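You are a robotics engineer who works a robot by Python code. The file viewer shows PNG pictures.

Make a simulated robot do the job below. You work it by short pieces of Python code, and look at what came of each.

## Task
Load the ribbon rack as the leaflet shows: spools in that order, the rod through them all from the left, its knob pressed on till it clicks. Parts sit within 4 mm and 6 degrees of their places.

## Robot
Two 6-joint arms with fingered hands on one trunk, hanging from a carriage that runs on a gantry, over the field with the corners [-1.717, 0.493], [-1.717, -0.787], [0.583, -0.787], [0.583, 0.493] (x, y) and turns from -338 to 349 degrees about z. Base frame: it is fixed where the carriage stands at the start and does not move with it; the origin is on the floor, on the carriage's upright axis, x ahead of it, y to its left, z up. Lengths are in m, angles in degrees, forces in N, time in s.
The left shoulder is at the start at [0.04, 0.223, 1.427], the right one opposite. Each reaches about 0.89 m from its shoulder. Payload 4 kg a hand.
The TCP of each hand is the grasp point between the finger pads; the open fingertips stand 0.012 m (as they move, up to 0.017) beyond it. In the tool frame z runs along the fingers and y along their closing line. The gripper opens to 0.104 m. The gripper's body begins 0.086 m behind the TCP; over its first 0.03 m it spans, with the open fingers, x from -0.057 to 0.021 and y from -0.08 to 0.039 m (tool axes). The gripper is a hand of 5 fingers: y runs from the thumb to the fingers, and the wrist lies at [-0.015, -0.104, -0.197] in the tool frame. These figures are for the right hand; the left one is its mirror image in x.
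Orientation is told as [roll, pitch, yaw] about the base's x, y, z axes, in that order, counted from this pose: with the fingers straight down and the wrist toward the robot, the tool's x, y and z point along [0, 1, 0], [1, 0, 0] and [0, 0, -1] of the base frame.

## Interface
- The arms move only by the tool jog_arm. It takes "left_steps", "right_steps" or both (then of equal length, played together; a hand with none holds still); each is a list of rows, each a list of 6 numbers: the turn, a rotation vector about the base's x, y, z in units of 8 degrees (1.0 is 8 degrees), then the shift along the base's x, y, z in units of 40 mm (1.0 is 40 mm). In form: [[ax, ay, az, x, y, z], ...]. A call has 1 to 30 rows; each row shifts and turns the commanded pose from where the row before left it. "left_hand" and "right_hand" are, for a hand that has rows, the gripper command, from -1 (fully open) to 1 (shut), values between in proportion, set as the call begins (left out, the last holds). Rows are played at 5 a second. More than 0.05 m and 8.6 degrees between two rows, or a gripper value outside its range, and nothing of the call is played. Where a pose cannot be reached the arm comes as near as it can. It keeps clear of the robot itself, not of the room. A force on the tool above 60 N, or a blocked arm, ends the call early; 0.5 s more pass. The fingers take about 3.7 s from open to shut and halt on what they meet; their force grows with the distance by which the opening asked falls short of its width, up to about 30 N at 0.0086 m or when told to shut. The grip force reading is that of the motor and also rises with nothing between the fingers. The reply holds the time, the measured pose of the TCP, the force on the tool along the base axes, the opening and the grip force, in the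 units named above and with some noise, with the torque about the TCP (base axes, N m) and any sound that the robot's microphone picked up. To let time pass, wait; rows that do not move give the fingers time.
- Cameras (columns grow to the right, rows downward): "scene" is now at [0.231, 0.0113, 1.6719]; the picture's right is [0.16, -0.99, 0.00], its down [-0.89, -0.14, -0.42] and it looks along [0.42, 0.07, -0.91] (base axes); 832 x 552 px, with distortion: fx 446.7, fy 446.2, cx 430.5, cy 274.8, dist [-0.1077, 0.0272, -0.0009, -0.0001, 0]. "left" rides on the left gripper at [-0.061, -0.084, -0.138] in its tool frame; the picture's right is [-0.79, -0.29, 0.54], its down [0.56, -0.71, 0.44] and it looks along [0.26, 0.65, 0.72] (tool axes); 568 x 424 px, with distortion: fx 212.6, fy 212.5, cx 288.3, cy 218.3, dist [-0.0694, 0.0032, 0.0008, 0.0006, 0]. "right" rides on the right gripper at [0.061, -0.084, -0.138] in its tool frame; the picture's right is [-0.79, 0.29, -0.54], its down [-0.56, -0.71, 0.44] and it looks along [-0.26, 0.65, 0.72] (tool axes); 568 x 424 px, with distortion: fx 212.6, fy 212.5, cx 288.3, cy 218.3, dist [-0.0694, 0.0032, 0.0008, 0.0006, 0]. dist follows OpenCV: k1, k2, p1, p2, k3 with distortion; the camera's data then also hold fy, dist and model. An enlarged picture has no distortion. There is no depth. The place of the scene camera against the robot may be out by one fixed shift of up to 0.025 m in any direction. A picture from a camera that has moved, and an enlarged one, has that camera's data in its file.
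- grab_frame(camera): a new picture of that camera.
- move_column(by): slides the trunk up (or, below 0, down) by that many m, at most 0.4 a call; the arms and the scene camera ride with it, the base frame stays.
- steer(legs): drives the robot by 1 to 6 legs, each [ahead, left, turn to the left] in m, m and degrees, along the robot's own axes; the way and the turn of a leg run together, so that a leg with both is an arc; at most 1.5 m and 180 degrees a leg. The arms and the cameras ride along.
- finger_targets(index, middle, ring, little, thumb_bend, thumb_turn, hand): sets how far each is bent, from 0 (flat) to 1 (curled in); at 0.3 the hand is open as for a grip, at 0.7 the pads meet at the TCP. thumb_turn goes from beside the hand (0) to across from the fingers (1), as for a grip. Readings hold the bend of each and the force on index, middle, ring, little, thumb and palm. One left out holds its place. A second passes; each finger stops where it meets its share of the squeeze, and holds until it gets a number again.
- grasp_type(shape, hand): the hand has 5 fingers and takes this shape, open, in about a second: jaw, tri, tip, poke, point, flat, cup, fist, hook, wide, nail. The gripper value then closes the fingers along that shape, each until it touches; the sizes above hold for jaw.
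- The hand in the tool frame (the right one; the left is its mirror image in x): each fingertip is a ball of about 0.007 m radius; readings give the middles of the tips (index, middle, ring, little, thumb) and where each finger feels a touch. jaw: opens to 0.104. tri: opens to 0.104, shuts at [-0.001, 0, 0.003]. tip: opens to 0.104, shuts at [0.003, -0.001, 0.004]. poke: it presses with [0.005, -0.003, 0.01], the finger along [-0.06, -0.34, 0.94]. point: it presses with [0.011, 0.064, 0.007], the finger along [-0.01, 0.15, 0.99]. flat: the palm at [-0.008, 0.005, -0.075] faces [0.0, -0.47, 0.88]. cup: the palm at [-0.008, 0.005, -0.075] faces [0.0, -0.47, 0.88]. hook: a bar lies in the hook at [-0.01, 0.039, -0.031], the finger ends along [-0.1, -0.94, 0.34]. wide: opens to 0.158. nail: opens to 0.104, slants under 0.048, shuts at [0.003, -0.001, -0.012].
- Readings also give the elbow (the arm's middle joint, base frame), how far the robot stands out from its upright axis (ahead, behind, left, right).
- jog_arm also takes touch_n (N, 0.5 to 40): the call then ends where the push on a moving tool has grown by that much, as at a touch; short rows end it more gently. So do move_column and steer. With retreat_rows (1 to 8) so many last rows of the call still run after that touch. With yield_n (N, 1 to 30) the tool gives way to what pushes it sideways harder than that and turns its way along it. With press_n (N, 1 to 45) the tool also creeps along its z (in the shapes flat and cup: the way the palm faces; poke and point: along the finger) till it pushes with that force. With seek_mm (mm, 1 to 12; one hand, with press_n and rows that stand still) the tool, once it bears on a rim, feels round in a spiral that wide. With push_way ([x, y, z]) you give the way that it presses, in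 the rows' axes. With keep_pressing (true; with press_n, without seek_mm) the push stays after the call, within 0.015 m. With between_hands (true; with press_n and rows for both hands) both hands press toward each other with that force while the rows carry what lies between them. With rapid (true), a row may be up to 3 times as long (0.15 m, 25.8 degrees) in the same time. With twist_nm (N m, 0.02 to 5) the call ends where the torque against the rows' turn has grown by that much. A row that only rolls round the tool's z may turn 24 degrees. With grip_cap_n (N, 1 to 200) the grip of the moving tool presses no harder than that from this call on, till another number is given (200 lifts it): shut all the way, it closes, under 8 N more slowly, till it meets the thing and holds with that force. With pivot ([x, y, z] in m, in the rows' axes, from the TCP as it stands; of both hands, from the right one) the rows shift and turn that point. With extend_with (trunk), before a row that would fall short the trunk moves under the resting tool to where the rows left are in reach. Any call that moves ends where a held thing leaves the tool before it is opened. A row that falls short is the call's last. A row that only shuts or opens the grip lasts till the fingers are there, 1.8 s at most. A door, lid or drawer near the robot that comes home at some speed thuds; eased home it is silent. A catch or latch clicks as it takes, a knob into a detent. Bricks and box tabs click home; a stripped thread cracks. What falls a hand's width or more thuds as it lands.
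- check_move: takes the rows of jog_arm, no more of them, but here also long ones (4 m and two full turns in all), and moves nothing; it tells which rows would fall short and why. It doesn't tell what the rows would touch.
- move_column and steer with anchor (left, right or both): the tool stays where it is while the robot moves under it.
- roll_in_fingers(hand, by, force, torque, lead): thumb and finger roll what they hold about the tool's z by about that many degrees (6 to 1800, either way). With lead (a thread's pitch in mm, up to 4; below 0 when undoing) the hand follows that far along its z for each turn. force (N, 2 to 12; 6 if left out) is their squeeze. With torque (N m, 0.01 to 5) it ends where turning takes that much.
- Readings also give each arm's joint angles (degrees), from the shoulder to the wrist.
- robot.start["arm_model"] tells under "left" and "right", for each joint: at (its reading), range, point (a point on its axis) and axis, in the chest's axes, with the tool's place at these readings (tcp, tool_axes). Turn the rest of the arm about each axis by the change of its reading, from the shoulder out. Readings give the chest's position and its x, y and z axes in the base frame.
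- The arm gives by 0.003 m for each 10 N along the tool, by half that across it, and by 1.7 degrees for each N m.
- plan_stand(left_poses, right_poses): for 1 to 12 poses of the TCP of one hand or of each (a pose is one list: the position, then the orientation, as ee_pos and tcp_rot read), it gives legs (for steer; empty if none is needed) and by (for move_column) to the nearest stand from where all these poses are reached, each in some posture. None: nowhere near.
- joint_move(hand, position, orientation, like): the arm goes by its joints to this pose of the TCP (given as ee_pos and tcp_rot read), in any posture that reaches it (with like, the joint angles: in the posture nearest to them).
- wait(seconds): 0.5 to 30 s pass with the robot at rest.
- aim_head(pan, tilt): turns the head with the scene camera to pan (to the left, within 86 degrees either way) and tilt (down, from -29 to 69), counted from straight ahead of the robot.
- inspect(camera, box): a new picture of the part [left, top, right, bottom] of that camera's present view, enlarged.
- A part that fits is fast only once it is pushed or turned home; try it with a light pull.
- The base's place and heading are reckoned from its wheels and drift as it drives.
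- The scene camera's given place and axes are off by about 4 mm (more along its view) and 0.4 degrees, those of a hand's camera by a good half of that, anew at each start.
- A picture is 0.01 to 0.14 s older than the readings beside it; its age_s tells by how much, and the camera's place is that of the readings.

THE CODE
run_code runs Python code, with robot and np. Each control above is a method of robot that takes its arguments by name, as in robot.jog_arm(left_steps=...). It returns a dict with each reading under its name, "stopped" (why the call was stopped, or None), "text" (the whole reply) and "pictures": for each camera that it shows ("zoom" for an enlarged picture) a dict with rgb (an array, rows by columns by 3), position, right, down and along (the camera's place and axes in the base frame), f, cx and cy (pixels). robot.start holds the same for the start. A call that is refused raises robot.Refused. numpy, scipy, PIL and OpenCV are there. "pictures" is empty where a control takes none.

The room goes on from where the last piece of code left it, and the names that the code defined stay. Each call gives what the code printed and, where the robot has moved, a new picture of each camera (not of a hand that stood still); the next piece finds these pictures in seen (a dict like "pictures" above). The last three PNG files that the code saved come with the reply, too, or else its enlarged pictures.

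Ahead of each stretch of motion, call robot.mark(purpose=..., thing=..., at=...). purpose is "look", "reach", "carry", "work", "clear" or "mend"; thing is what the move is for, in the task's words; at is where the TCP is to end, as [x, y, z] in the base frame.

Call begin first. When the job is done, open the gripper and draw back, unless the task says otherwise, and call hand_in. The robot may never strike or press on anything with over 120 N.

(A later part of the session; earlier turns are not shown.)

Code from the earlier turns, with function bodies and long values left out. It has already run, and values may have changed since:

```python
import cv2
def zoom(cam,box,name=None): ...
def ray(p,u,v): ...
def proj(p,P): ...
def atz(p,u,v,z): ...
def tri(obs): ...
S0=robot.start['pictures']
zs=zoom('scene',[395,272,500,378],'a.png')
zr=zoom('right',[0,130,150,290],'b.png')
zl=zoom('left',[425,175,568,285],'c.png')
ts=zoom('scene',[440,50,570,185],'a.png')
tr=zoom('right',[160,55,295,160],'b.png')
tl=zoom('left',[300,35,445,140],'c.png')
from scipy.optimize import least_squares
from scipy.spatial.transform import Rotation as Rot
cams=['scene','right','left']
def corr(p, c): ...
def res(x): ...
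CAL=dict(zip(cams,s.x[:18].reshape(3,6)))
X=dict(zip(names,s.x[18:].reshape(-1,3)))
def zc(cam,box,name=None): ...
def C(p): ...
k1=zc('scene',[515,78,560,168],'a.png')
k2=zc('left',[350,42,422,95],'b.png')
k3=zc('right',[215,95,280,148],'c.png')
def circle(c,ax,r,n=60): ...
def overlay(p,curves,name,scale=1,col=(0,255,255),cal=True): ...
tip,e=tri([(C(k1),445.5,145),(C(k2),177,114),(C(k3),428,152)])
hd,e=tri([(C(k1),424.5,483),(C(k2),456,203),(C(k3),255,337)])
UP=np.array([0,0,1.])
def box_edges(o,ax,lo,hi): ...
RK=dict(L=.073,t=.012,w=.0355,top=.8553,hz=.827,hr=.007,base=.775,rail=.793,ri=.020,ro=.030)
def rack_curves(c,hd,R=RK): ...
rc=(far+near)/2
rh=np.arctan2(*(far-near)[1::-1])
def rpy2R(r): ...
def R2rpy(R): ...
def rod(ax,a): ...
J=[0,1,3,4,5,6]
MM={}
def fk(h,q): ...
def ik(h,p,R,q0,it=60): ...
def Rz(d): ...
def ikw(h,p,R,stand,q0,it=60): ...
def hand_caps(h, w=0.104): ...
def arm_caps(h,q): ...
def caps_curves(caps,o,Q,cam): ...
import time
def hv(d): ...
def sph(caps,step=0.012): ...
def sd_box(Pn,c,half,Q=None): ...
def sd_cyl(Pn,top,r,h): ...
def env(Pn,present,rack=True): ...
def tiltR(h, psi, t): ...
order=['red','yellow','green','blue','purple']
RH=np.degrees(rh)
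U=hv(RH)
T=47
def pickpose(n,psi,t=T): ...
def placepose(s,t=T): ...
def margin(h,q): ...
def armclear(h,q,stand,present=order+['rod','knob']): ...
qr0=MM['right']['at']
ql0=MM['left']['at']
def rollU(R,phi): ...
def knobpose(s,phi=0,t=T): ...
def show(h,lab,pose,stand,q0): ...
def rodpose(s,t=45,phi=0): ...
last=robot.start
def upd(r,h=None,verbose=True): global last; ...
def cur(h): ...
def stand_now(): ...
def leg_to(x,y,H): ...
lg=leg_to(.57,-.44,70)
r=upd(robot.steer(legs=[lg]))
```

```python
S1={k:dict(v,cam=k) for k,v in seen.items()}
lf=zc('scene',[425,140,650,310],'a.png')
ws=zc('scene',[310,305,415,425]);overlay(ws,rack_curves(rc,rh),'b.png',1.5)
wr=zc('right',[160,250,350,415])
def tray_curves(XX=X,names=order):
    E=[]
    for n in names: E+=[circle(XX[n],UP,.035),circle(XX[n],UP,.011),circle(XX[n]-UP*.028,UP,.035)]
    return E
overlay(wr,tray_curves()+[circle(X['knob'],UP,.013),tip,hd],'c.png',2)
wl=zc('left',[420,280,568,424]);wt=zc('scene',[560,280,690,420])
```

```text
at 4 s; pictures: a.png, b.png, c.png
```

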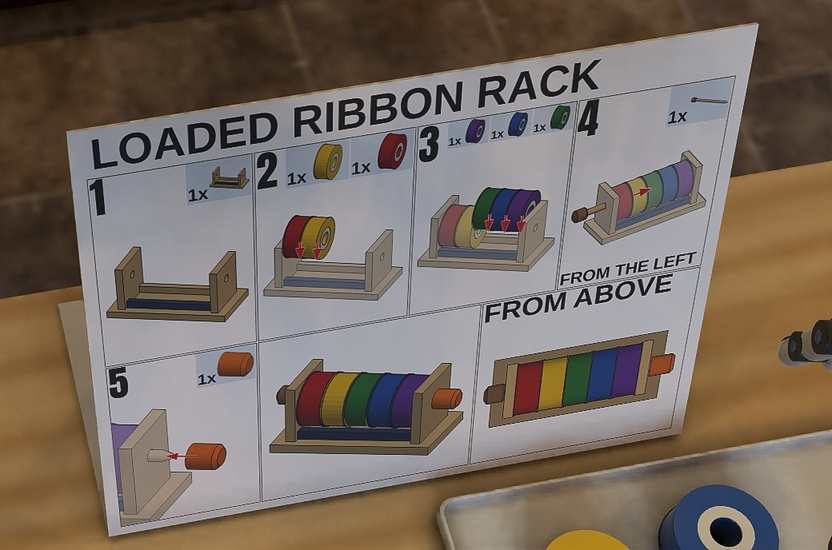

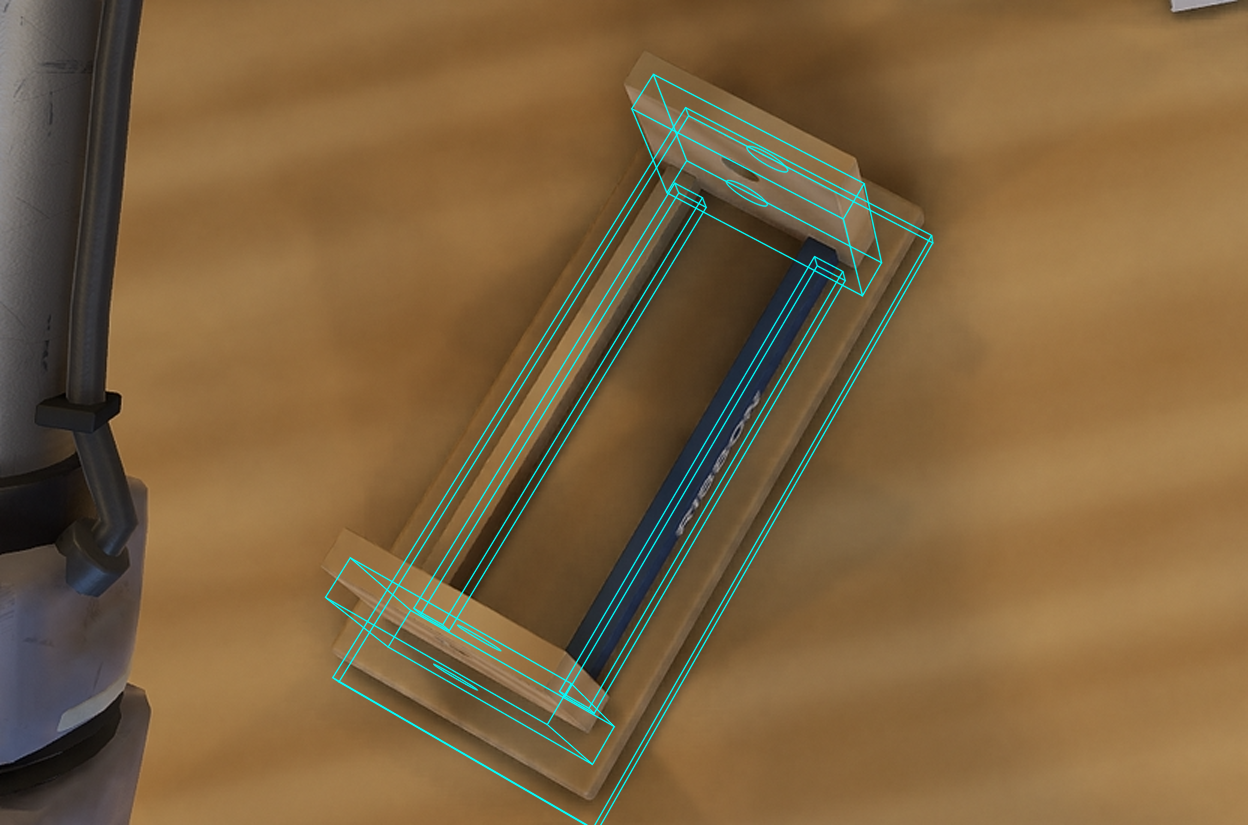

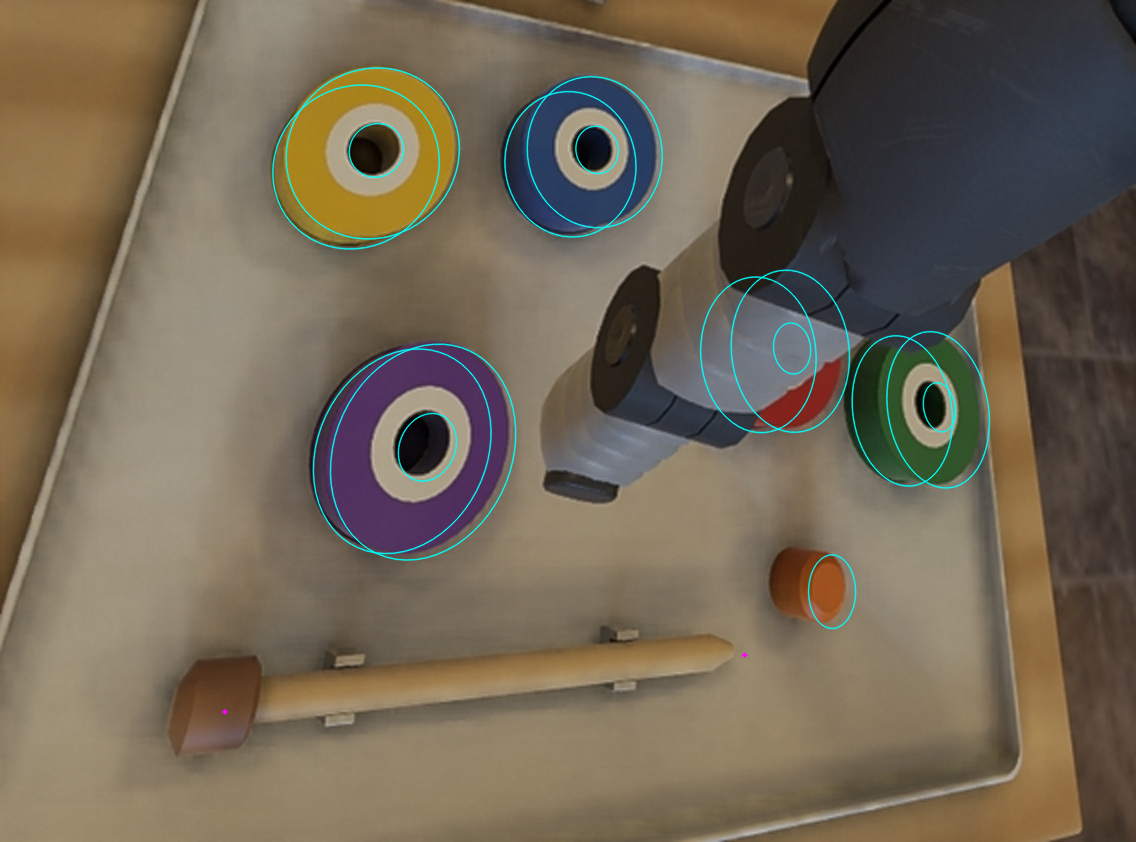

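```python
from scipy.ndimage import map_coordinates, gaussian_filter
def seg(a,b,n=8):
    t=np.linspace(.1,.9,n)[:,None];a=np.array(a);b=np.array(b);d=(b-a)/np.linalg.norm(b-a)
    return a+(b-a)*t,np.tile(d,(n,1))
def circ_s(c,ax,r,n=24):
    Pn=circle(c,ax,r,n+1)[:-1];Tn=np.cross(ax,Pn-c);return Pn,Tn/np.linalg.norm(Tn,axis=1)[:,None]
def cat(L): return np.vstack([a for a,b in L]),np.vstack([b for a,b in L])
def rack_local(R):
    # samples in the rack frame (u, -n, z)
    L=[];l,t,w,top=R['L'],R['t'],R['w'],R['top']
    for s in (1,-1):
        for a in (l,l+t):
            L.append(seg((s*a,-w,top),(s*a,w,top),12));L.append(circ_s(np.array([s*a,0,R['hz']]),np.array([1.,0,0]),R['hr'],14))
            for b in (w,-w): L.append(seg((s*a,b,R['base']),(s*a,b,top),6))
        for b in (w,-w): L.append(seg((s*l,b,top),(s*(l+t),b,top),4))
        for b in (R['ri'],R['ro']): L.append(seg((-l,s*b,R['rail']),(l,s*b,R['rail']),12))
        L.append(seg((s*l,-R['ri'],R['rail']),(s*l,-R['ro'],R['rail']),4))
    return cat(L)
def rack_sdf(Pl,R=RK):
    l,t,w,top=R['L'],R['t'],R['w'],R['top'];A=np.abs(Pl)
    return np.minimum(sd_box(A,np.array([l+t/2,0,(top+.775)/2]),np.array([t/2,w,(top-.775)/2])),sd_box(A,np.array([0,(R['ri']+R['ro'])/2,R['rail']-.009]),np.array([l,(R['ro']-R['ri'])/2,.009])))
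def visible(Pn,cam,sdf):
    d=cam-Pn;D=np.linalg.norm(d,axis=1);d=d/D[:,None];ok=np.ones(len(Pn),bool)
    for s in np.r_[np.arange(.002,.03,.002),np.arange(.03,.2,.004)]: ok&=(sdf(Pn+d*s)>-.0002)|(s>D)
    return ok
def robot_occ(Pn,cam,rd,camname):
    ok=np.ones(len(Pn),bool);d=Pn-cam;D=np.linalg.norm(d,axis=1);d=d/D[:,None]
    for h in MM:
        hc=hand_caps(h,rd[h+'_grip_width'])
        if h==camname: hc=hc[:-2]
        A,r=sph(hc);A=A@rpy2R(rd[h+'_tcp_rot']).T+rd[h+'_ee_pos']
        if h!=camname:
            B,r2=sph(arm_caps(h,np.array(rd[h+'_joint angles'])[J]));B=B@np.array(rd['chest axes'])+rd['chest position'];A=np.vstack([A,B]);r=np.r_[r,r2]
        v=A-cam;s=np.clip(d@v.T,0,D[:,None]);dist2=(v*v).sum(1)[None]-2*s*(d@v.T)+s*s
        ok&=(dist2>(r+.001)**2).all(1)
    return ok
def find_edges(p,q,Pn,Tn,rng,minmag=2.0):
    if 'sm' not in p: p['sm']=[gaussian_filter(p['rgb'][...,c].astype(np.float32),0.9) for c in range(3)]
    uv=proj(q,Pn);tt=proj(q,Pn+Tn*2e-4)-uv;tt/=np.linalg.norm(tt,axis=1)[:,None]+1e-12;nn=tt[:,::-1]*[1,-1]
    s=np.arange(-rng,rng+.01,.25);H,W=p['rgb'].shape[:2];prof=0
    for o in (-1.5,0,1.5):
        G=uv[:,None]+nn[:,None]*s[None,:,None]+tt[:,None]*o
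        prof=prof+np.stack([map_coordinates(c,[G[...,1],G[...,0]],order=1,mode='nearest') for c in p['sm']],-1)/3
    g=np.linalg.norm(np.gradient(gaussian_filter(prof,(0,2,0)),.25,axis=1),axis=2)
    i=(g*np.exp(-.5*(s/rng)**2)).argmax(1);m=g[np.arange(len(i)),i]
    ok=(m>minmag)&(i>1)&(i<len(s)-2)&(uv[:,0]>3)&(uv[:,0]<W-3)&(uv[:,1]>3)&(uv[:,1]<H-3)&((Pn-q['position'])@q['along']>.02)
    return uv+nn*s[i][:,None],nn,ok
def zc(cam,box,name=None):
    z=zoom(cam,[float(b) for b in box],name);z['cam']=cam;z['rd']=last;return z
for z in (zs,zr,zl,ts,tr,tl,k1,k2,k3): z['rd']=robot.start;z['ep']=0
for z in (ws,wr,wl,wt): z['rd']=last;z['ep']=1
PIV=np.array([.57,-.43,0])
def drift(Pn,e): return (Pn-PIV)@rod(UP,e[2]).T+PIV+[e[0],e[1],0]
RKK=['L','t','w','top','hz','hr','rail','ri','ro']
def unpack(x,nep):
    cal=dict(zip(cams,x[:18].reshape(3,6)));R=dict(RK);R.update(zip(RKK,x[18:27]))
    return dict(cal=cal,R=R,rp=x[27:30],sp=x[30:40].reshape(5,2),sz=x[40],ring=x[41],hole=x[42],ep=np.vstack([np.zeros(3),x[43:43+3*(nep-1)].reshape(-1,3)]))
def model(m,kind,ep):
    if kind=='rack':
        A,Tn=rack_local(m['R']);Q=rod(UP,m['rp'][2]);A=A@Q.T+[m['rp'][0],m['rp'][1],0];Tn=Tn@Q.T
    else:
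        A,Tn=cat([circ_s(np.r_[m['sp'][order.index(n)],m['sz']],UP,r) for n in kind for r in (m['ring'],m['hole'])])
    return drift(A,m['ep'][ep]),Tn@rod(UP,m['ep'][ep][2]).T
OBS=[(z,'rack') for z in (zs,zr,zl,ws,wl)]+[(z,tuple(order)) for z in (ts,tr,tl,wr,wt)]
xb=np.r_[np.concatenate([CAL[c] for c in cams]),[RK[k] for k in RKK],rc[:2],rh,np.concatenate([X[n][:2] for n in order]),.7983,.019,.011,[.005,.009,-.012]]
def bundle(xb,nep,rngs=(10,6,4,3)):
    for rng in rngs:
        m=unpack(xb,nep);D=[]
        for p,kind in OBS:
            q=corr(p,m['cal'][p['cam']]);A,Tn=model(m,kind,p['ep']);e,nn,ok=find_edges(p,q,A,Tn,rng)
            ok&=robot_occ(A,q['position'],p['rd'],p['cam'])
            if kind=='rack':
                o=drift(np.array([[*m['rp'][:2],0]]),m['ep'][p['ep']])[0];Q=rod(UP,m['rp'][2]+m['ep'][p['ep']][2])
                ok&=visible(A,q['position'],lambda Z:rack_sdf((Z-o)@Q,m['R']))
            D.append((e,nn,ok))
        def f(x,det=False):
            m=unpack(x,nep);r=[];cache={}
            for (p,kind),(e,nn,ok) in zip(OBS,D):
                if (kind,p['ep']) not in cache: cache[kind,p['ep']]=model(m,kind,p['ep'])[0]
                r.append(((proj(corr(p,m['cal'][p['cam']]),cache[kind,p['ep']])-e)*nn).sum(1)[ok])
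            if det: return r
            r=np.concatenate(r);r=np.sign(r)*np.sqrt(np.log1p(r*r))*.5;c=m['cal']
            return np.r_[r,c['scene'][:3]/.015,c['scene'][3:]/.005,c['left'][:3]/.002,c['left'][3:]/.004,c['right'][:3]/.002,c['right'][3:]/.004,(x[18:27]-[RK[k] for k in RKK])/.002]
        xb=least_squares(f,xb,x_scale=.001,max_nfev=15).x
        print(rng,[(len(a),round(float(np.median(np.abs(a))),2)) for a in f(xb,True)])
    return xb
# first guess of the drift from hand-picked points
g=[(ws,646/1.5,51/1.5,X['far bo']),(ws,856/1.5,158/1.5,X['far fo']),(ws,344/1.5,528/1.5,X['near bi']),(ws,587/1.5,732/1.5,X['near fo']),(wr,186.5,74.5,X['yellow']),(wr,211,221.5,X['purple']),(wr,465.5,202.5,X['green']),(wr,296.5,74,X['blue'])]
for p,u,v,Pn in g: print(atz(C(p),u,v,Pn[2])-Pn)
xb[43:46]=least_squares(lambda e:np.concatenate([(atz(C(p),u,v,Pn[2])-drift(Pn[None],e)[0])[:2] for p,u,v,Pn in g]),np.zeros(3)).x
t0=time.time();xb=bundle(xb,2);m=unpack(xb,2);print(m,time.time()-t0)
```

```text
[-0.0009  0.0075  0.    ]
[-0.0007  0.0082  0.    ]
[-0.0006  0.0081  0.    ]
[ 0.0097 -0.0042  0.    ]
[-0.0012 -0.0001  0.    ]
[-0.0021  0.0009  0.    ]
[-0.0052  0.0003  0.    ]
[-0.0018  0.      0.    ]
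10 [(178, 0.4), (168, 0.3), (104, 0.41), (179, 2.66), (114, 2.37), (240, 0.18), (240, 0.23), (240, 0.51), (144, 0.36), (136, 5.61)]
6 [(178, 0.33), (168, 0.25), (105, 0.32), (178, 2.05), (92, 1.01), (240, 0.17), (240, 0.18), (240, 0.4), (144, 0.3), (113, 2.95)]
4 [(178, 0.37), (168, 0.26), (104, 0.28), (177, 1.67), (89, 0.64), (240, 0.08), (240, 0.23), (240, 0.28), (144, 0.25), (94, 2.1)]
3 [(178, 0.29), (167, 0.27), (102, 0.27), (167, 0.98), (86, 0.5), (240, 0.05), (240, 0.24), (240, 0.26), (144, 0.26), (87, 1.56)]
{'cal': {'scene': array([ 0.0035, -0.0114, -0.001 ,  0.0006,  0.0052,  0.0007]), 'right': array([ 0.0003, -0.0013, -0.0006, -0.0038, -0.0014, -0.0009]), 'left': array([ 0.0011,  0.0005, -0.0001, -0.0049,  0.0017,  0.0004])}, 'R': {'L': np.float64(0.07219810842467775), 't': np.float64(0.01191302773099673), 'w': np.float64(0.03557756438456607), 'top': np.float64(0.8562514292556069), 'hz': np.float64(0.8268531979299605), 'hr': np.float64(0.006358603892198813), 'base': 0.775, 'rail': np.float64(0.7915951102735203), 'ri': np.float64(0.019985024410486343), 'ro': np.float64(0.029797008022466303)}, 'rp': array([0.5449, 0.0222, 0.8993]), 'sp': array([[ 1.2467, -0.0375],
       [ 1.0366,  0.0258],
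       [ 1.3384, -0.0603],
       [ 1.1357,  0.0409],
       [ 1.077 , -0.0793]]), 'sz': np.float64(0.7988507986679163), 'ring': np.float64(0.01890643921392084), 'hole': np.float64(0.010402210442678963), 'ep': array([[ 0.    ,  0.    ,  0.    ],
       [-0.0023,  0.0055, -0.0094]])} 13.846230030059814
at 4 s; pictures: none, as the robot has not moved
```

```python
def corr(p,c):
    Rm=np.stack([p['right'],p['down'],p['along']],1)
    a=np.linalg.norm(c[3:6]);R2=Rm@rod(c[3:6]/(a+1e-15),a)
    q=dict(p);q['position']=np.array(p['position'])+Rm@c[:3]+(c[6:9] if len(c)>6 else 0);q['right'],q['down'],q['along']=R2.T
    return q
def unpack(x,nep):
    cal=dict(zip(cams,x[:18].reshape(3,6)));cal['scene']=np.r_[cal['scene'],x[43:46]];R=dict(RK);R.update(zip(RKK,[float(a) for a in x[18:27]]))
    return dict(cal=cal,R=R,rp=x[27:30],sp=x[30:40].reshape(5,2),sz=x[40],ring=x[41],hole=x[42],ep=np.vstack([np.zeros(3),x[46:46+3*(nep-1)].reshape(-1,3)]))
def bundle(xb,nep,rngs=(10,6,4,3)):
    for rng in rngs:
        m=unpack(xb,nep);D=[]
        for p,kind in OBS:
            q=corr(p,m['cal'][p['cam']]);A,Tn=model(m,kind,p['ep']);e,nn,ok=find_edges(p,q,A,Tn,rng)
            ok&=robot_occ(A,q['position'],p['rd'],p['cam'])
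            if kind=='rack':
                o=drift(np.array([[*m['rp'][:2],0]]),m['ep'][p['ep']])[0];Q=rod(UP,m['rp'][2]+m['ep'][p['ep']][2])
                ok&=visible(A,q['position'],lambda Z:rack_sdf((Z-o)@Q,m['R']))
            if 'occ' in p: ok&=p['occ'](A,q['position'])
            D.append((e,nn,ok))
        def f(x,det=False):
            m=unpack(x,nep);r=[];cache={}
            for (p,kind),(e,nn,ok) in zip(OBS,D):
                if (kind,p['ep']) not in cache: cache[kind,p['ep']]=model(m,kind,p['ep'])[0]
                r.append(((proj(corr(p,m['cal'][p['cam']]),cache[kind,p['ep']])-e)*nn).sum(1)[ok])
            if det: return r
            r=np.concatenate(r);r=np.sign(r)*np.sqrt(np.log1p(r*r))*.4;c=m['cal']
            return np.r_[r,c['scene'][:3]/.005,c['scene'][3:6]/.005,c['scene'][6:]/.015,c['left'][:3]/.002,c['left'][3:]/.004,c['right'][:3]/.002,c['right'][3:]/.004,(x[18:27]-[RK[k] for k in RKK])/.002]
        xb=least_squares(f,xb,x_scale=.001,max_nfev=15).x
    print(rng,[(len(a),round(float(np.median(np.abs(a))),2)) for a in f(xb,True)])
    return xb
xb=np.r_[np.concatenate([CAL[c] for c in cams]),[RK[k] for k in RKK],rc[:2],rh,np.concatenate([X[n][:2] for n in order]),.7983,.019,.011,[.0099,-.0042,.0096],[0,-.002,.003]];xb[:3]=0
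xb=bundle(xb,2);m=unpack(xb,2);print(m)
```

```text
3 [(178, 0.25), (168, 0.26), (102, 0.24), (180, 0.27), (115, 0.26), (240, 0.02), (240, 0.25), (240, 0.26), (144, 0.26), (144, 0.24)]
{'cal': {'scene': array([ 0.0004, -0.0052,  0.0014,  0.0018,  0.0001,  0.0034,  0.0041, -0.0068,  0.0081]), 'right': array([ 0.0004, -0.0008, -0.0008, -0.0042, -0.0014,  0.0018]), 'left': array([ 0.001 ,  0.0008, -0.0003, -0.0061, -0.0002, -0.0011])}, 'R': {'L': 0.07252560384129304, 't': 0.011754600649034868, 'w': 0.03571630730198163, 'top': 0.8564797459862244, 'hz': 0.8270805884441494, 'hr': 0.006369221480963555, 'base': 0.775, 'rail': 0.791109825231052, 'ri': 0.020035922035004726, 'ro': 0.029841183485475604}, 'rp': array([0.5452, 0.0227, 0.8985]), 'sp': array([[ 1.2527, -0.0372],
       [ 1.0413,  0.0268],
       [ 1.3448, -0.0602],
       [ 1.1413,  0.0417],
       [ 1.0813, -0.0792]]), 'sz': np.float64(0.7963618105339646), 'ring': np.float64(0.01905132601853906), 'hole': np.float64(0.010518169497048192), 'ep': array([[ 0.    ,  0.    ,  0.    ],
       [-0.0024, -0.0005,  0.001 ]])}
at 4 s; pictures: none, as the robot has not moved
```

```python
CAL=m['cal'];RKm=m['R']
def ortho(p,z,xs,ys):
    G=np.stack(np.meshgrid(xs,ys),-1).reshape(-1,2);uv=proj(C(p),np.c_[G,np.full(len(G),z)]).reshape(len(ys),len(xs),2).astype(np.float32)
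    return cv2.remap(p['rgb'],uv[...,0],uv[...,1],cv2.INTER_LINEAR).astype(np.float32)
xs=np.arange(.17,.32,.002);ys=np.arange(-.2,.28,.002);Z=np.arange(.76,.95,.004)
def nrm(a): a=a-cv2.GaussianBlur(a,(0,0),5);return a/np.sqrt(cv2.GaussianBlur((a*a).sum(2),(0,0),6)+1)[...,None]
sc=np.array([cv2.GaussianBlur((nrm(ortho(S0['scene'],z,xs,ys))*nrm(ortho(S1['scene'],z,xs,ys))).sum(2),(0,0),6) for z in Z])
print('cloth z pct',np.percentile(Z[sc.argmax(0)][sc.max(0)>.75],[10,50,90,98]))
from scipy.spatial.transform import Slerp
def path(start,wps,dp=.035,da=7.0,blend=2,ease=True):
    # poses along waypoints, corners rounded
    ps=[start]+list(wps);L=[max(np.linalg.norm(b[0]-a[0])/dp,np.degrees(Rot.from_matrix(b[1]@a[1].T).magnitude())/da,1e-3) for a,b in zip(ps[:-1],ps[1:])]
    s=np.r_[0,np.cumsum(L)];sl=Slerp(s,Rot.from_matrix([p[1] for p in ps]));PP=np.array([p[0] for p in ps])
    n=int(np.ceil(s[-1]+(1 if ease and s[-1]>2 else 0)));w=np.ones(n)
    if ease and n>3: w[0]=w[-1]=.5
    out=[]
    for t in np.cumsum(w)/w.sum()*s[-1]:
        b=max(0,min(blend,t,s[-1]-t));tt=np.clip(t+np.linspace(-b,b,9),0,s[-1])
        out.append((np.array([np.interp(tt,s,PP[:,k]).mean() for k in range(3)]),sl(tt).mean().as_matrix()))
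    return out
def rows(start,poses):
    R=[];p=start
    for q in poses:
        R.append([float(a) for a in np.r_[np.degrees(Rot.from_matrix(q[1]@p[1].T).as_rotvec())/8,(q[0]-p[0])/.04]]);p=q
    return R
present=order+['rod','knob']
def sim(h,poses,stand=None,q=None,w=.088,pres=None,rack=True,verbose=True):
    stand=stand or stand_now();q=np.array(last[h+'_joint angles'])[J] if q is None else q
    worst=(9,);mj=0;me=0;mm=999;ms=999
    for i,(p,R) in enumerate(poses):
        q2,e=ikw(h,p,R,stand,q);mj=max(mj,np.abs(q2-q).max());q=q2;me=max(me,e);mm=min(mm,margin(h,q));ms=min(ms,abs(q[4]))
        A,r=sph(arm_caps(h,q));A=A@Rz(stand[2]).T+[stand[0],stand[1],stand[3]];B,r2=sph(hand_caps(h,w));D=env(np.vstack([A,B@R.T+p]),present if pres is None else pres,rack)
        for k in D: worst=min(worst,(round(float((D[k]-np.r_[r,r2]).min()),3),k,i))
    if verbose: print(f'{h}: n={len(poses)} maxdq={mj:.0f} err={me:.4f} margin={mm:.0f} sing={ms:.0f} clear={worst} qend={q.round(0)}')
    return q
def spools_now(ep=-1): 
    A=drift(np.c_[m['sp'],np.full(5,m['sz'])],m['ep'][ep]);return dict(zip(order,A))
X.update(spools_now())
st=stand_now();st2=(st[0],st[1],st[2],st[3]-.125);p0,Rr=cur('right');p0=p0-UP*.125
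for psi in (100,110,120):
    p,R=pickpose('red',psi);sim('right',path((p0,Rr),[(p+UP*.06,R)]),st2)
```

```text
cloth z pct [0.772 0.776 0.808 0.828]
right: n=9 maxdq=8 err=0.0000 margin=25 sing=36 clear=(0.039, 'red', 8) qend=[ 13.  21.  79.   6. -36. -43.]
right: n=10 maxdq=9 err=0.0000 margin=25 sing=36 clear=(0.039, 'red', 9) qend=[ 11.  26.  81.  25. -36. -60.]
right: n=11 maxdq=12 err=0.0001 margin=25 sing=38 clear=(0.039, 'red', 10) qend=[ 11.  31.  81.  44. -38. -77.]
at 4 s; pictures: none, as the robot has not moved
```

```python
def gv(w): return float(np.clip(1-w/.052,-1,1))
def go(h,wps,w=None,dp=.035,da=7.,verbose=True,ease=True,start=None,hold=0,**kw):
    s=start or cur(h);ps=path(s,wps,dp,da,ease=ease);a={h+'_steps':rows(s,ps)+[[0.]*6]*hold}
    if w is not None: a[h+'_hand']=gv(w)
    return upd(robot.jog_arm(**a,**kw),h,verbose)
p,R=pickpose('red',115)
robot.mark(purpose='reach',thing='red spool',at=p.tolist())
upd(robot.move_column(by=-.125),verbose=False)
upd(robot.grasp_type(shape='tri',hand='right'),verbose=False)
r=go('right',[(p+UP*.055,R)],w=.09)
print(r['right_fingertips'],r['right_bend'])
```

```text
t 9.9 stopped: None base [0.5631, -0.4313, 70.6] chest [0.5682, -0.4336, 1.3008]
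  right [1.2478, -0.0368, 0.8428] [-47.0, 0.2, 115.0] F [-0.6, -0.4, -0.4] M [-0.01, -0.03, 0.03] w 0.09 gf 0.0 ff [0.1, 0.0, 0.0, 0.0, 0.0, 0.0] q [11.4, 28.0, 0.0, 80.1, 34.5, -36.1, -69.3]
  + right joints allow a turn about the tool's z of [20.0, -130.0]
[[0.01, 0.0514, 0.0043], [-0.0101, 0.0522, 0.0041], [-0.026, -0.0082, -0.0549], [-0.0418, -0.0099, -0.0622], [0.0001, -0.0531, 0.0034]] [0.36, 0.35, 0.95, 0.96, 0.36, 0.98]
at 10 s; pictures: scene, right, left
```

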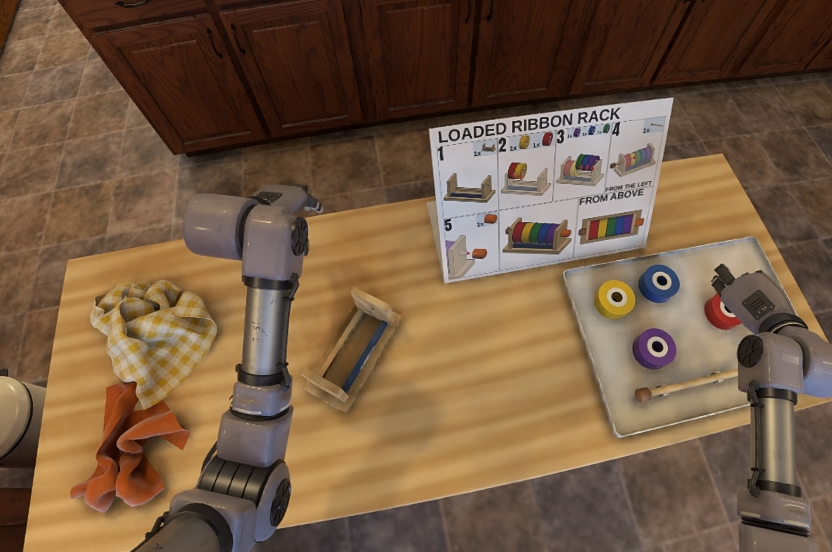

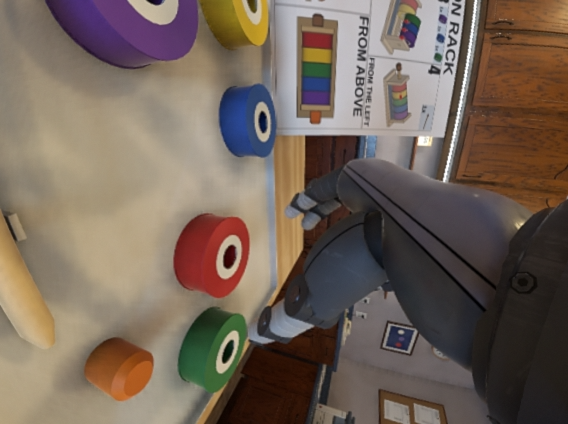

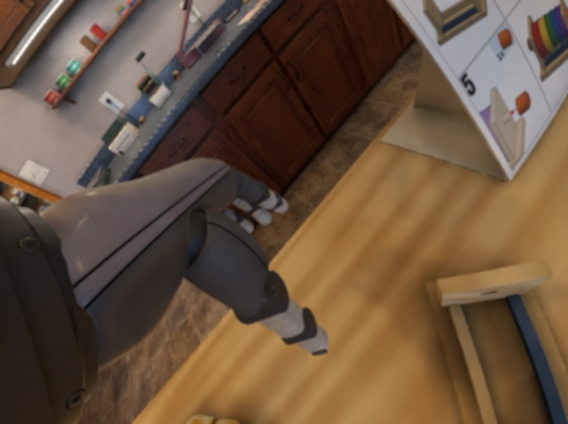

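```python
n1=zc('right',[150,195,290,400]);n2=zc('right',[200,70,290,170]);n3=zc('scene',[580,250,760,420]);n4=zc('scene',[295,280,415,420]);n5=zc('left',[415,250,568,424])
for z in (n1,n2,n3,n4,n5): z['ep']=1
OBS+=[(n1,('red','green')),(n2,('blue',)),(n3,('yellow','blue','purple')),(n4,'rack'),(n5,'rack')]
xb=bundle(xb,2,(8,5,3));m=unpack(xb,2);print(m);CAL=m['cal'];RKm=m['R'];X.update(spools_now())
overlay(n1,tray_curves(X),'a.png',2)
def rack_now(m,ep=-1): return drift(np.array([[*m['rp'][:2],0]]),m['ep'][ep])[0],m['rp'][2]+m['ep'][ep][2]
overlay(n5,rack_curves(*rack_now(m),RKm),'b.png',2)
n6=zc('right',[0,200,170,420],'c.png')
```

```text
3 [(177, 0.24), (167, 0.24), (102, 0.33), (180, 0.23), (116, 0.54), (240, 0.05), (240, 0.23), (240, 0.26), (144, 0.29), (144, 0.23), (72, 1.49), (27, 1.58), (144, 0.23), (173, 0.26), (106, 0.28)]
{'cal': {'scene': array([ 0.0013, -0.0051,  0.0016,  0.0016, -0.0004,  0.0033,  0.0045, -0.0068,  0.0063]), 'right': array([-0.    , -0.0003, -0.0006, -0.0042, -0.0019,  0.0018]), 'left': array([ 0.001 ,  0.0021,  0.0008, -0.0052,  0.0047, -0.005 ])}, 'R': {'L': 0.0723092001667135, 't': 0.011711488977055649, 'w': 0.03560025201559721, 'top': 0.8569099875541938, 'hz': 0.827561882325914, 'hr': 0.006350631264674192, 'base': 0.775, 'rail': 0.7920117336030036, 'ri': 0.01996185927418529, 'ro': 0.029772527748211524}, 'rp': array([0.5445, 0.022 , 0.8986]), 'sp': array([[ 1.2494, -0.0375],
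       [ 1.0388,  0.0262],
       [ 1.3413, -0.0604],
       [ 1.1385,  0.0411],
       [ 1.0787, -0.0795]]), 'sz': np.float64(0.7970689242531214), 'ring': np.float64(0.018986483952670354), 'hole': np.float64(0.010524593240855968), 'ep': array([[ 0.    ,  0.    ,  0.    ],
       [-0.0004, -0.0009,  0.0013]])}
at 10 s; pictures: a.png, b.png, c.png
```

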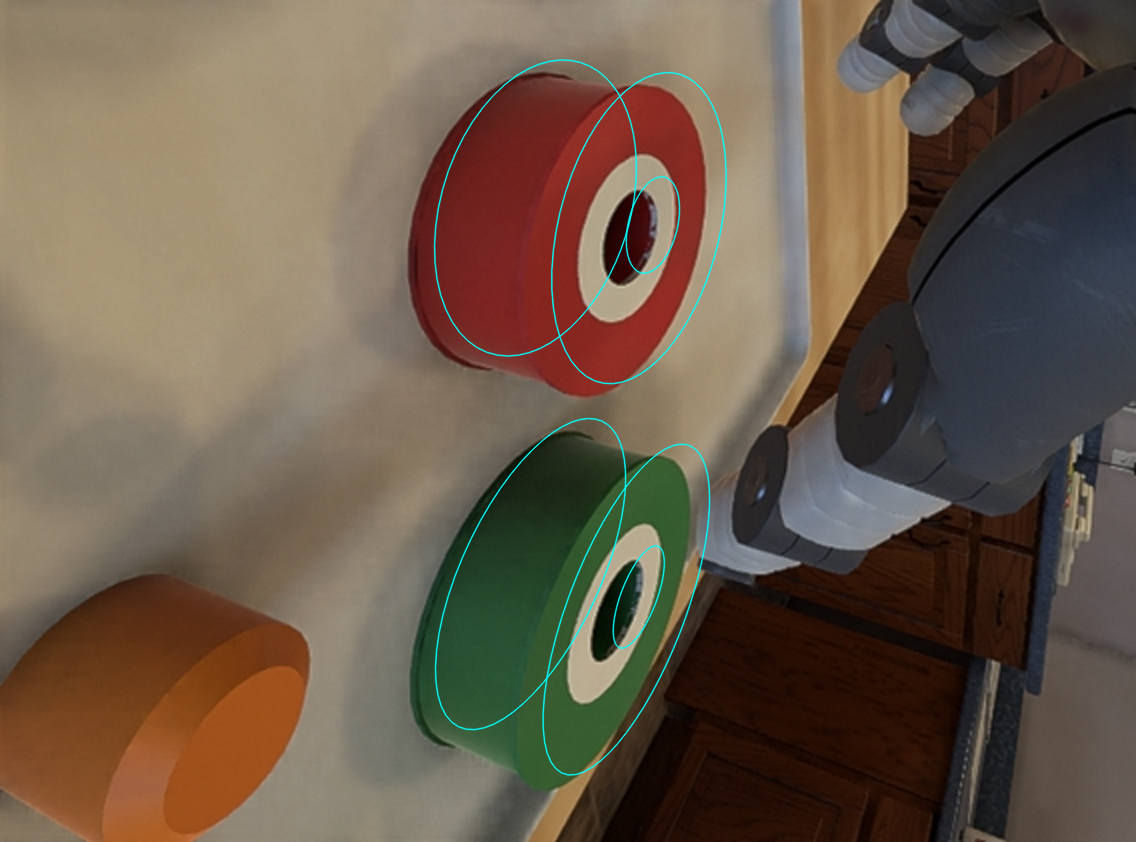

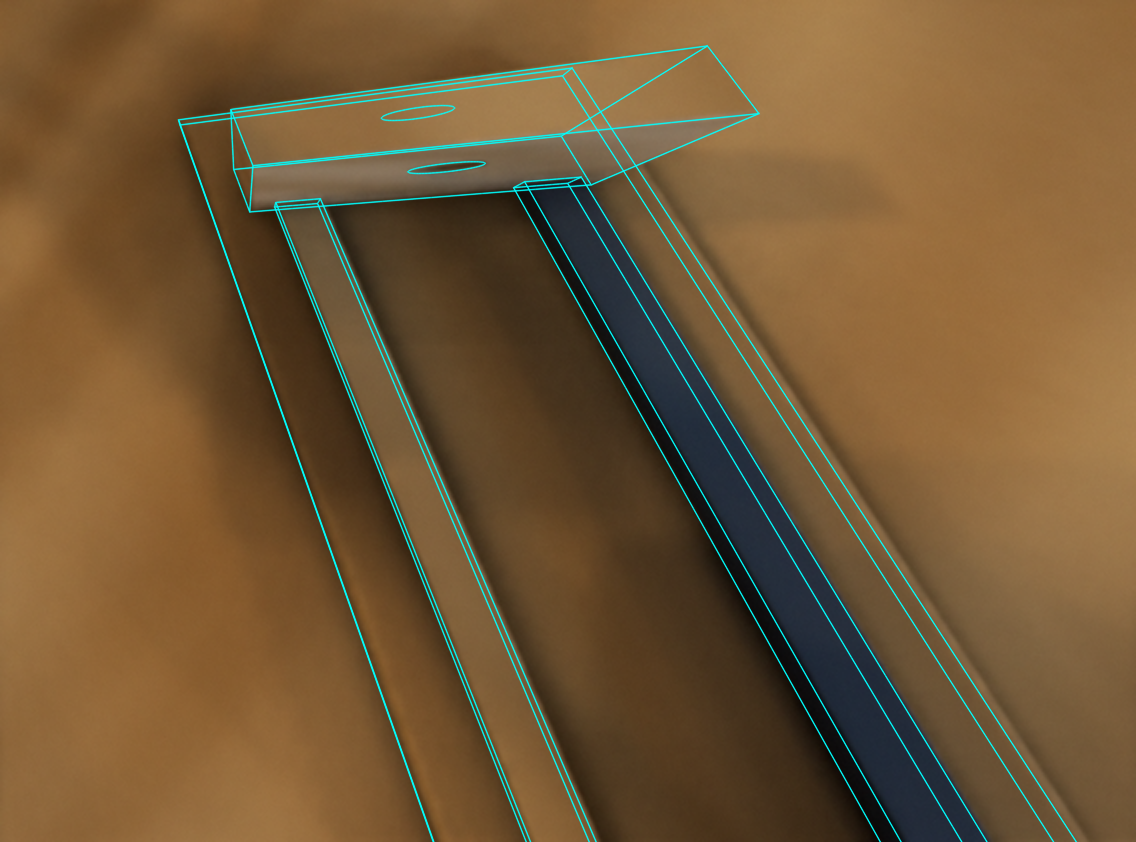

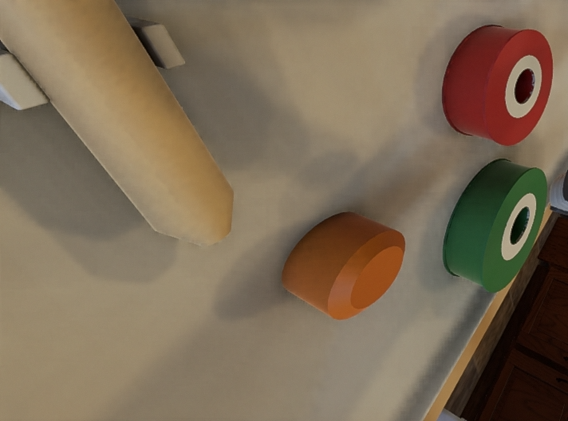

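```python
for p in (n1,n2,n6,seen['right']): print(p['position'],p['along'])
for p in (n3,n4,seen['scene']): print(p['position'],p['along'])
def fit(pics,fn,x0,rngs=(12,8,5,3),prior=None,vis=None,verbose=True):
    x=np.array(x0,float)
    for rng in rngs:
        D=[]
        for p in pics:
            q=C(p);A,Tn=fn(x);e,nn,ok=find_edges(p,q,A,Tn,rng);ok&=robot_occ(A,q['position'],p['rd'],p['cam'])
            if vis: ok&=vis(x,A,q['position'])
            D.append((q,e,nn,ok))
        def f(x,det=False):
            A=fn(x)[0];r=[((proj(q,A)-e)*nn).sum(1)[ok] for q,e,nn,ok in D]
            if det: return r
            r=np.concatenate(r)/max(1,rng/4);r=np.sign(r)*np.sqrt(np.log1p(r*r))*.5
            return np.r_[r,(x-x0)/(prior if prior is not None else .02)]
        x=least_squares(f,x,x_scale=.001,max_nfev=25).x
    if verbose: print('  fit',[(len(a),round(float(np.median(np.abs(a))),2) if len(a) else None) for a in f(x,True)])
    return x
def spool_s(c,ax=UP): return cat([circ_s(c,ax,.019,32),circ_s(c,ax,.0105,20),circ_s(c,ax,.035,40)])
for n,p in (('red',n1),('green',n1),('blue',n2)):
    x=fit([p],spool_s,X[n]+[.001,-.002,-.005]);print(n,x,x-X[n])
for n in ('yellow','blue','purple'):
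    x=fit([wr],spool_s,X[n]);print('wr',n,x,x-X[n])
    x=fit([n3],spool_s,X[n]);print('n3',n,x,x-X[n])
```

```text
[ 1.154  -0.1728  0.8923] [ 0.3619  0.881  -0.3046]
[ 1.154  -0.1728  0.8923] [ 0.3619  0.881  -0.3046]
[ 1.154  -0.1728  0.8923] [ 0.3619  0.881  -0.3046]
[ 1.154  -0.1728  0.8923] [ 0.3619  0.881  -0.3046]
[ 0.6345 -0.2123  1.5465] [ 0.0766  0.4162 -0.906 ]
[ 0.6345 -0.2123  1.5465] [ 0.0766  0.4162 -0.906 ]
[ 0.6345 -0.2123  1.5465] [ 0.0766  0.4162 -0.906 ]
  fit [(92, 0.24)]
red [ 1.2512 -0.0402  0.7924] [ 0.0027 -0.0027 -0.0047]
  fit [(92, 0.1)]
green [ 1.343  -0.0636  0.7927] [ 0.0026 -0.0033 -0.0044]
  fit [(92, 0.25)]
blue [1.1402 0.0392 0.7922] [ 0.0027 -0.0017 -0.0048]
  fit [(92, 0.03)]
wr yellow [1.0392 0.0269 0.7932] [ 0.0014  0.001  -0.0039]
  fit [(92, 0.01)]
n3 yellow [1.0386 0.0266 0.7952] [ 0.0008  0.0007 -0.0018]
  fit [(92, 0.05)]
wr blue [1.1396 0.042  0.7918] [ 0.0021  0.0011 -0.0053]
  fit [(92, 0.22)]
n3 blue [1.1381 0.0414 0.796 ] [ 0.0006  0.0005 -0.0011]
  fit [(92, 0.11)]
wr purple [ 1.0792 -0.0791  0.792 ] [ 0.0013  0.0006 -0.0051]
  fit [(92, 0.02)]
n3 purple [ 1.0788 -0.0793  0.7952] [ 0.0009  0.0004 -0.0019]
at 10 s; pictures: none, as the robot has not moved
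```

```python
def pick_at(top,psi,t,off=.005,hgt=.0168):
    R=tiltR('right',psi,t);return top+UP*(hgt-.028)+hv(psi+90)*off-R[:,2]*.0055+R[:,1]*.0005,R
top=np.array([1.2510,-0.0400,0.7925])
G=pick_at(top,115,47,hgt=.0165)
robot.mark(purpose='reach',thing='red spool',at=G[0].tolist())
r=go('right',[G],dp=.015,touch_n=2.5)
a1=zc('right',[200,160,400,370]);overlay(a1,[circle(top,UP,.035),circle(top-UP*.028,UP,.035)],'a.png',2);
```

```text
t 12.7 stopped: None base [0.5631, -0.4313, 70.6] chest [0.5684, -0.4336, 1.3008]
  right [1.2412, -0.0436, 0.7866] [-46.9, 0.2, 115.0] F [0.8, -0.6, 0.4] M [0.02, -0.01, 0.02] w 0.09 gf 0.1 ff [0.0, 0.0, 0.0, 0.0, 0.1, 0.0] q [11.8, 25.0, 0.0, 71.5, 38.5, -29.1, -77.5]
  + right joints allow a turn about the tool's z of [20.0, -160.0]
at 13 s; pictures: scene, right, a.png
```

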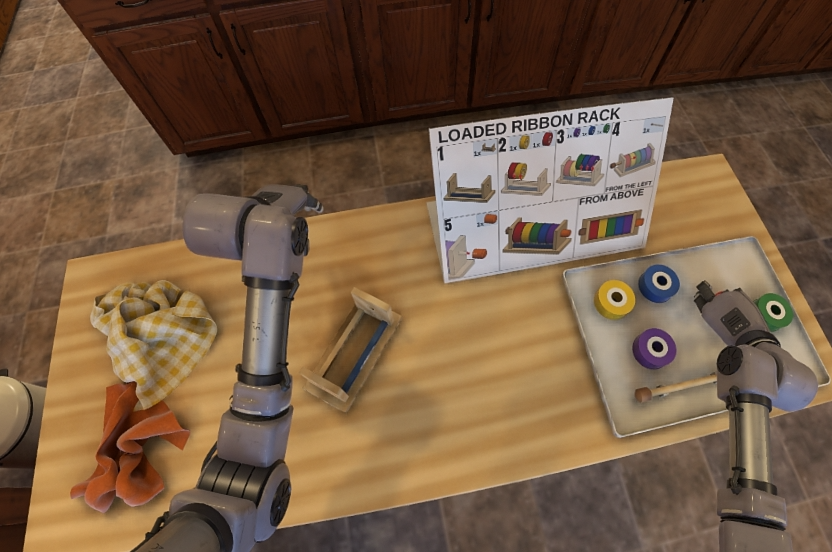

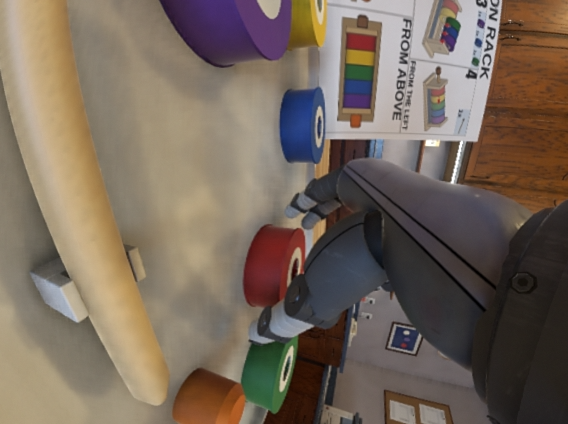

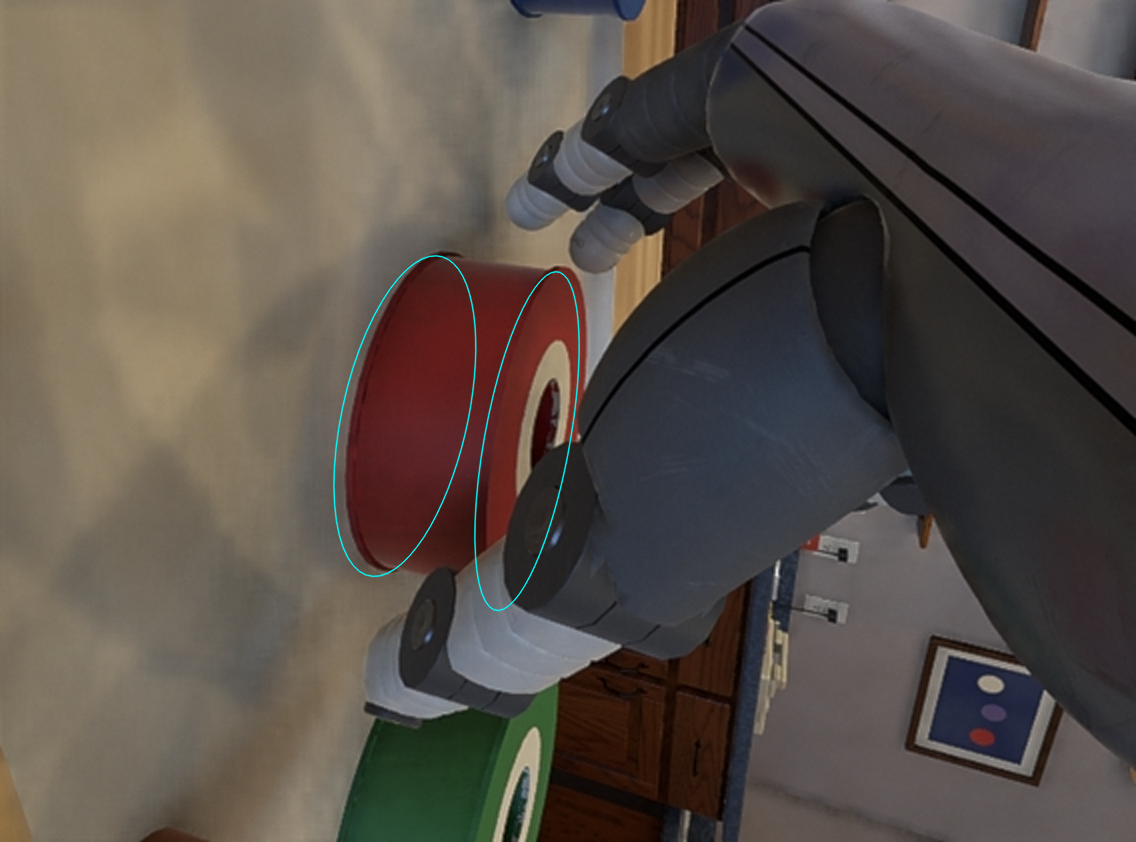

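```python
def grip(h,w,n=1,cap=None,verbose=True):
    a={h+'_steps':[[0.]*6]*n,h+'_hand':gv(w)}
    if cap: a['grip_cap_n']=cap
    r=upd(robot.jog_arm(**a),h,verbose)
    if verbose: print('  tips',r[h+'_fingertips'],r[h+'_bend'])
    return r
r=grip('right',0,cap=16)
def axis_of(x,a0): 
    a0=np.array(a0,float);e1=np.cross(a0,[.3,.5,.81]);e1/=np.linalg.norm(e1);e2=np.cross(a0,e1);a=a0+x[0]*e1+x[1]*e2;return a/np.linalg.norm(a)
def cyl_sdf(Z,c,a,r,hh):
    d=Z-c;s=d@a;e=np.stack([np.linalg.norm(d-s[:,None]*a,axis=1)-r,np.abs(s)-hh],1);return np.linalg.norm(np.maximum(e,0),axis=1)+np.minimum(e.max(1),0)
def circ2(c,a,r,n):
    e1=np.cross(a,[.3,.5,.81]);e1/=np.linalg.norm(e1);e2=np.cross(a,e1);t=np.linspace(0,2*np.pi,n,endpoint=False)[:,None]
    return c+r*(np.cos(t)*e1+np.sin(t)*e2),-np.sin(t)*e1+np.cos(t)*e2
def sil(c,a,r,s0,s1,cam,n=6):
    v=cam-c;v=v-(v@a)*a;D=np.linalg.norm(v);v/=D;w=np.cross(a,v);k=min(r/D,.999)
    return [seg(c+a*s0+r*(k*v+s*np.sqrt(1-k*k)*w),c+a*s1+r*(k*v+s*np.sqrt(1-k*k)*w),n) for s in (1,-1)]
def fit_spool(pics,c0,a0,rngs=(12,8,5,3),th=.014,extra=None):
    cam=C(pics[0])['position']
    def fn(x):
        a=axis_of(x[3:],a0);c=x[:3]
        return cat([circ2(c+a*s*th,a,r,n) for s in (1,-1) for r,n in ((.035,48),(.019,32),(.0105,20))]+(sil(c,a,.035,-th,th,cam) if len(pics)==1 else []))
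    def vis(x,A,cm):
        ok=visible(A,cm,lambda Z:cyl_sdf(Z,x[:3],axis_of(x[3:],a0),.035,th))
        return ok&visible(A,cm,extra) if extra else ok
    x=fit(pics,fn,np.r_[c0,0,0],rngs,np.array([.01,.01,.01,.1,.1]),vis);return x[:3],axis_of(x[3:],a0)
def spool_curves(c,a,th=.014): return [circle(c+a*s*th,a,r) for s in (1,-1) for r in (.035,.019)]
a1=zc('right',[200,160,400,370]);c,a=fit_spool([a1],top-UP*.0125,UP);overlay(a1,spool_curves(c,a),'a.png',2)
p,R=cur('right');print(c,a,R.T@(c-p),R.T@a)
```

```text
t 14.8 stopped: None base [0.5631, -0.4313, 70.6] chest [0.5683, -0.4337, 1.3008]
  right [1.2408, -0.0449, 0.7856] [-46.9, 0.3, 115.0] F [-0.9, -0.3, 0.0] M [0.0, -0.01, 0.0] w 0.0603 gf 16.1 ff [7.0, 7.6, 0.0, 0.1, 13.8, 0.0] q [11.8, 25.0, 0.0, 71.4, 38.5, -29.1, -77.5]
  + left_mean force [0.09, 0.09, 0.02]
  + right_mean force [-0.09, 0.03, -0.01]
  + right_touch [[0.0072, 0.0311, 0.0051], [-0.0097, 0.0339, 0.0037], None, None, [-0.0021, -0.0342, 0.0042]]
  + right joints allow a turn about the tool's z of [20.0, -160.0]
  tips [[0.0092, 0.0363, 0.0044], [-0.0102, 0.0384, 0.0041], [-0.0259, -0.0069, -0.0603], [-0.0422, -0.0096, -0.0649], [0.0002, -0.0393, 0.0036]] [0.48, 0.46, 0.98, 0.99, 0.47, 1.0]
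  fit [(74, 0.23)]
[ 1.251  -0.038   0.7805] [-0.0134 -0.      0.9999] [-0.0046  0.002   0.0124] [-0.7218  0.0004 -0.6921]
at 15 s; pictures: scene, right, a.png
```

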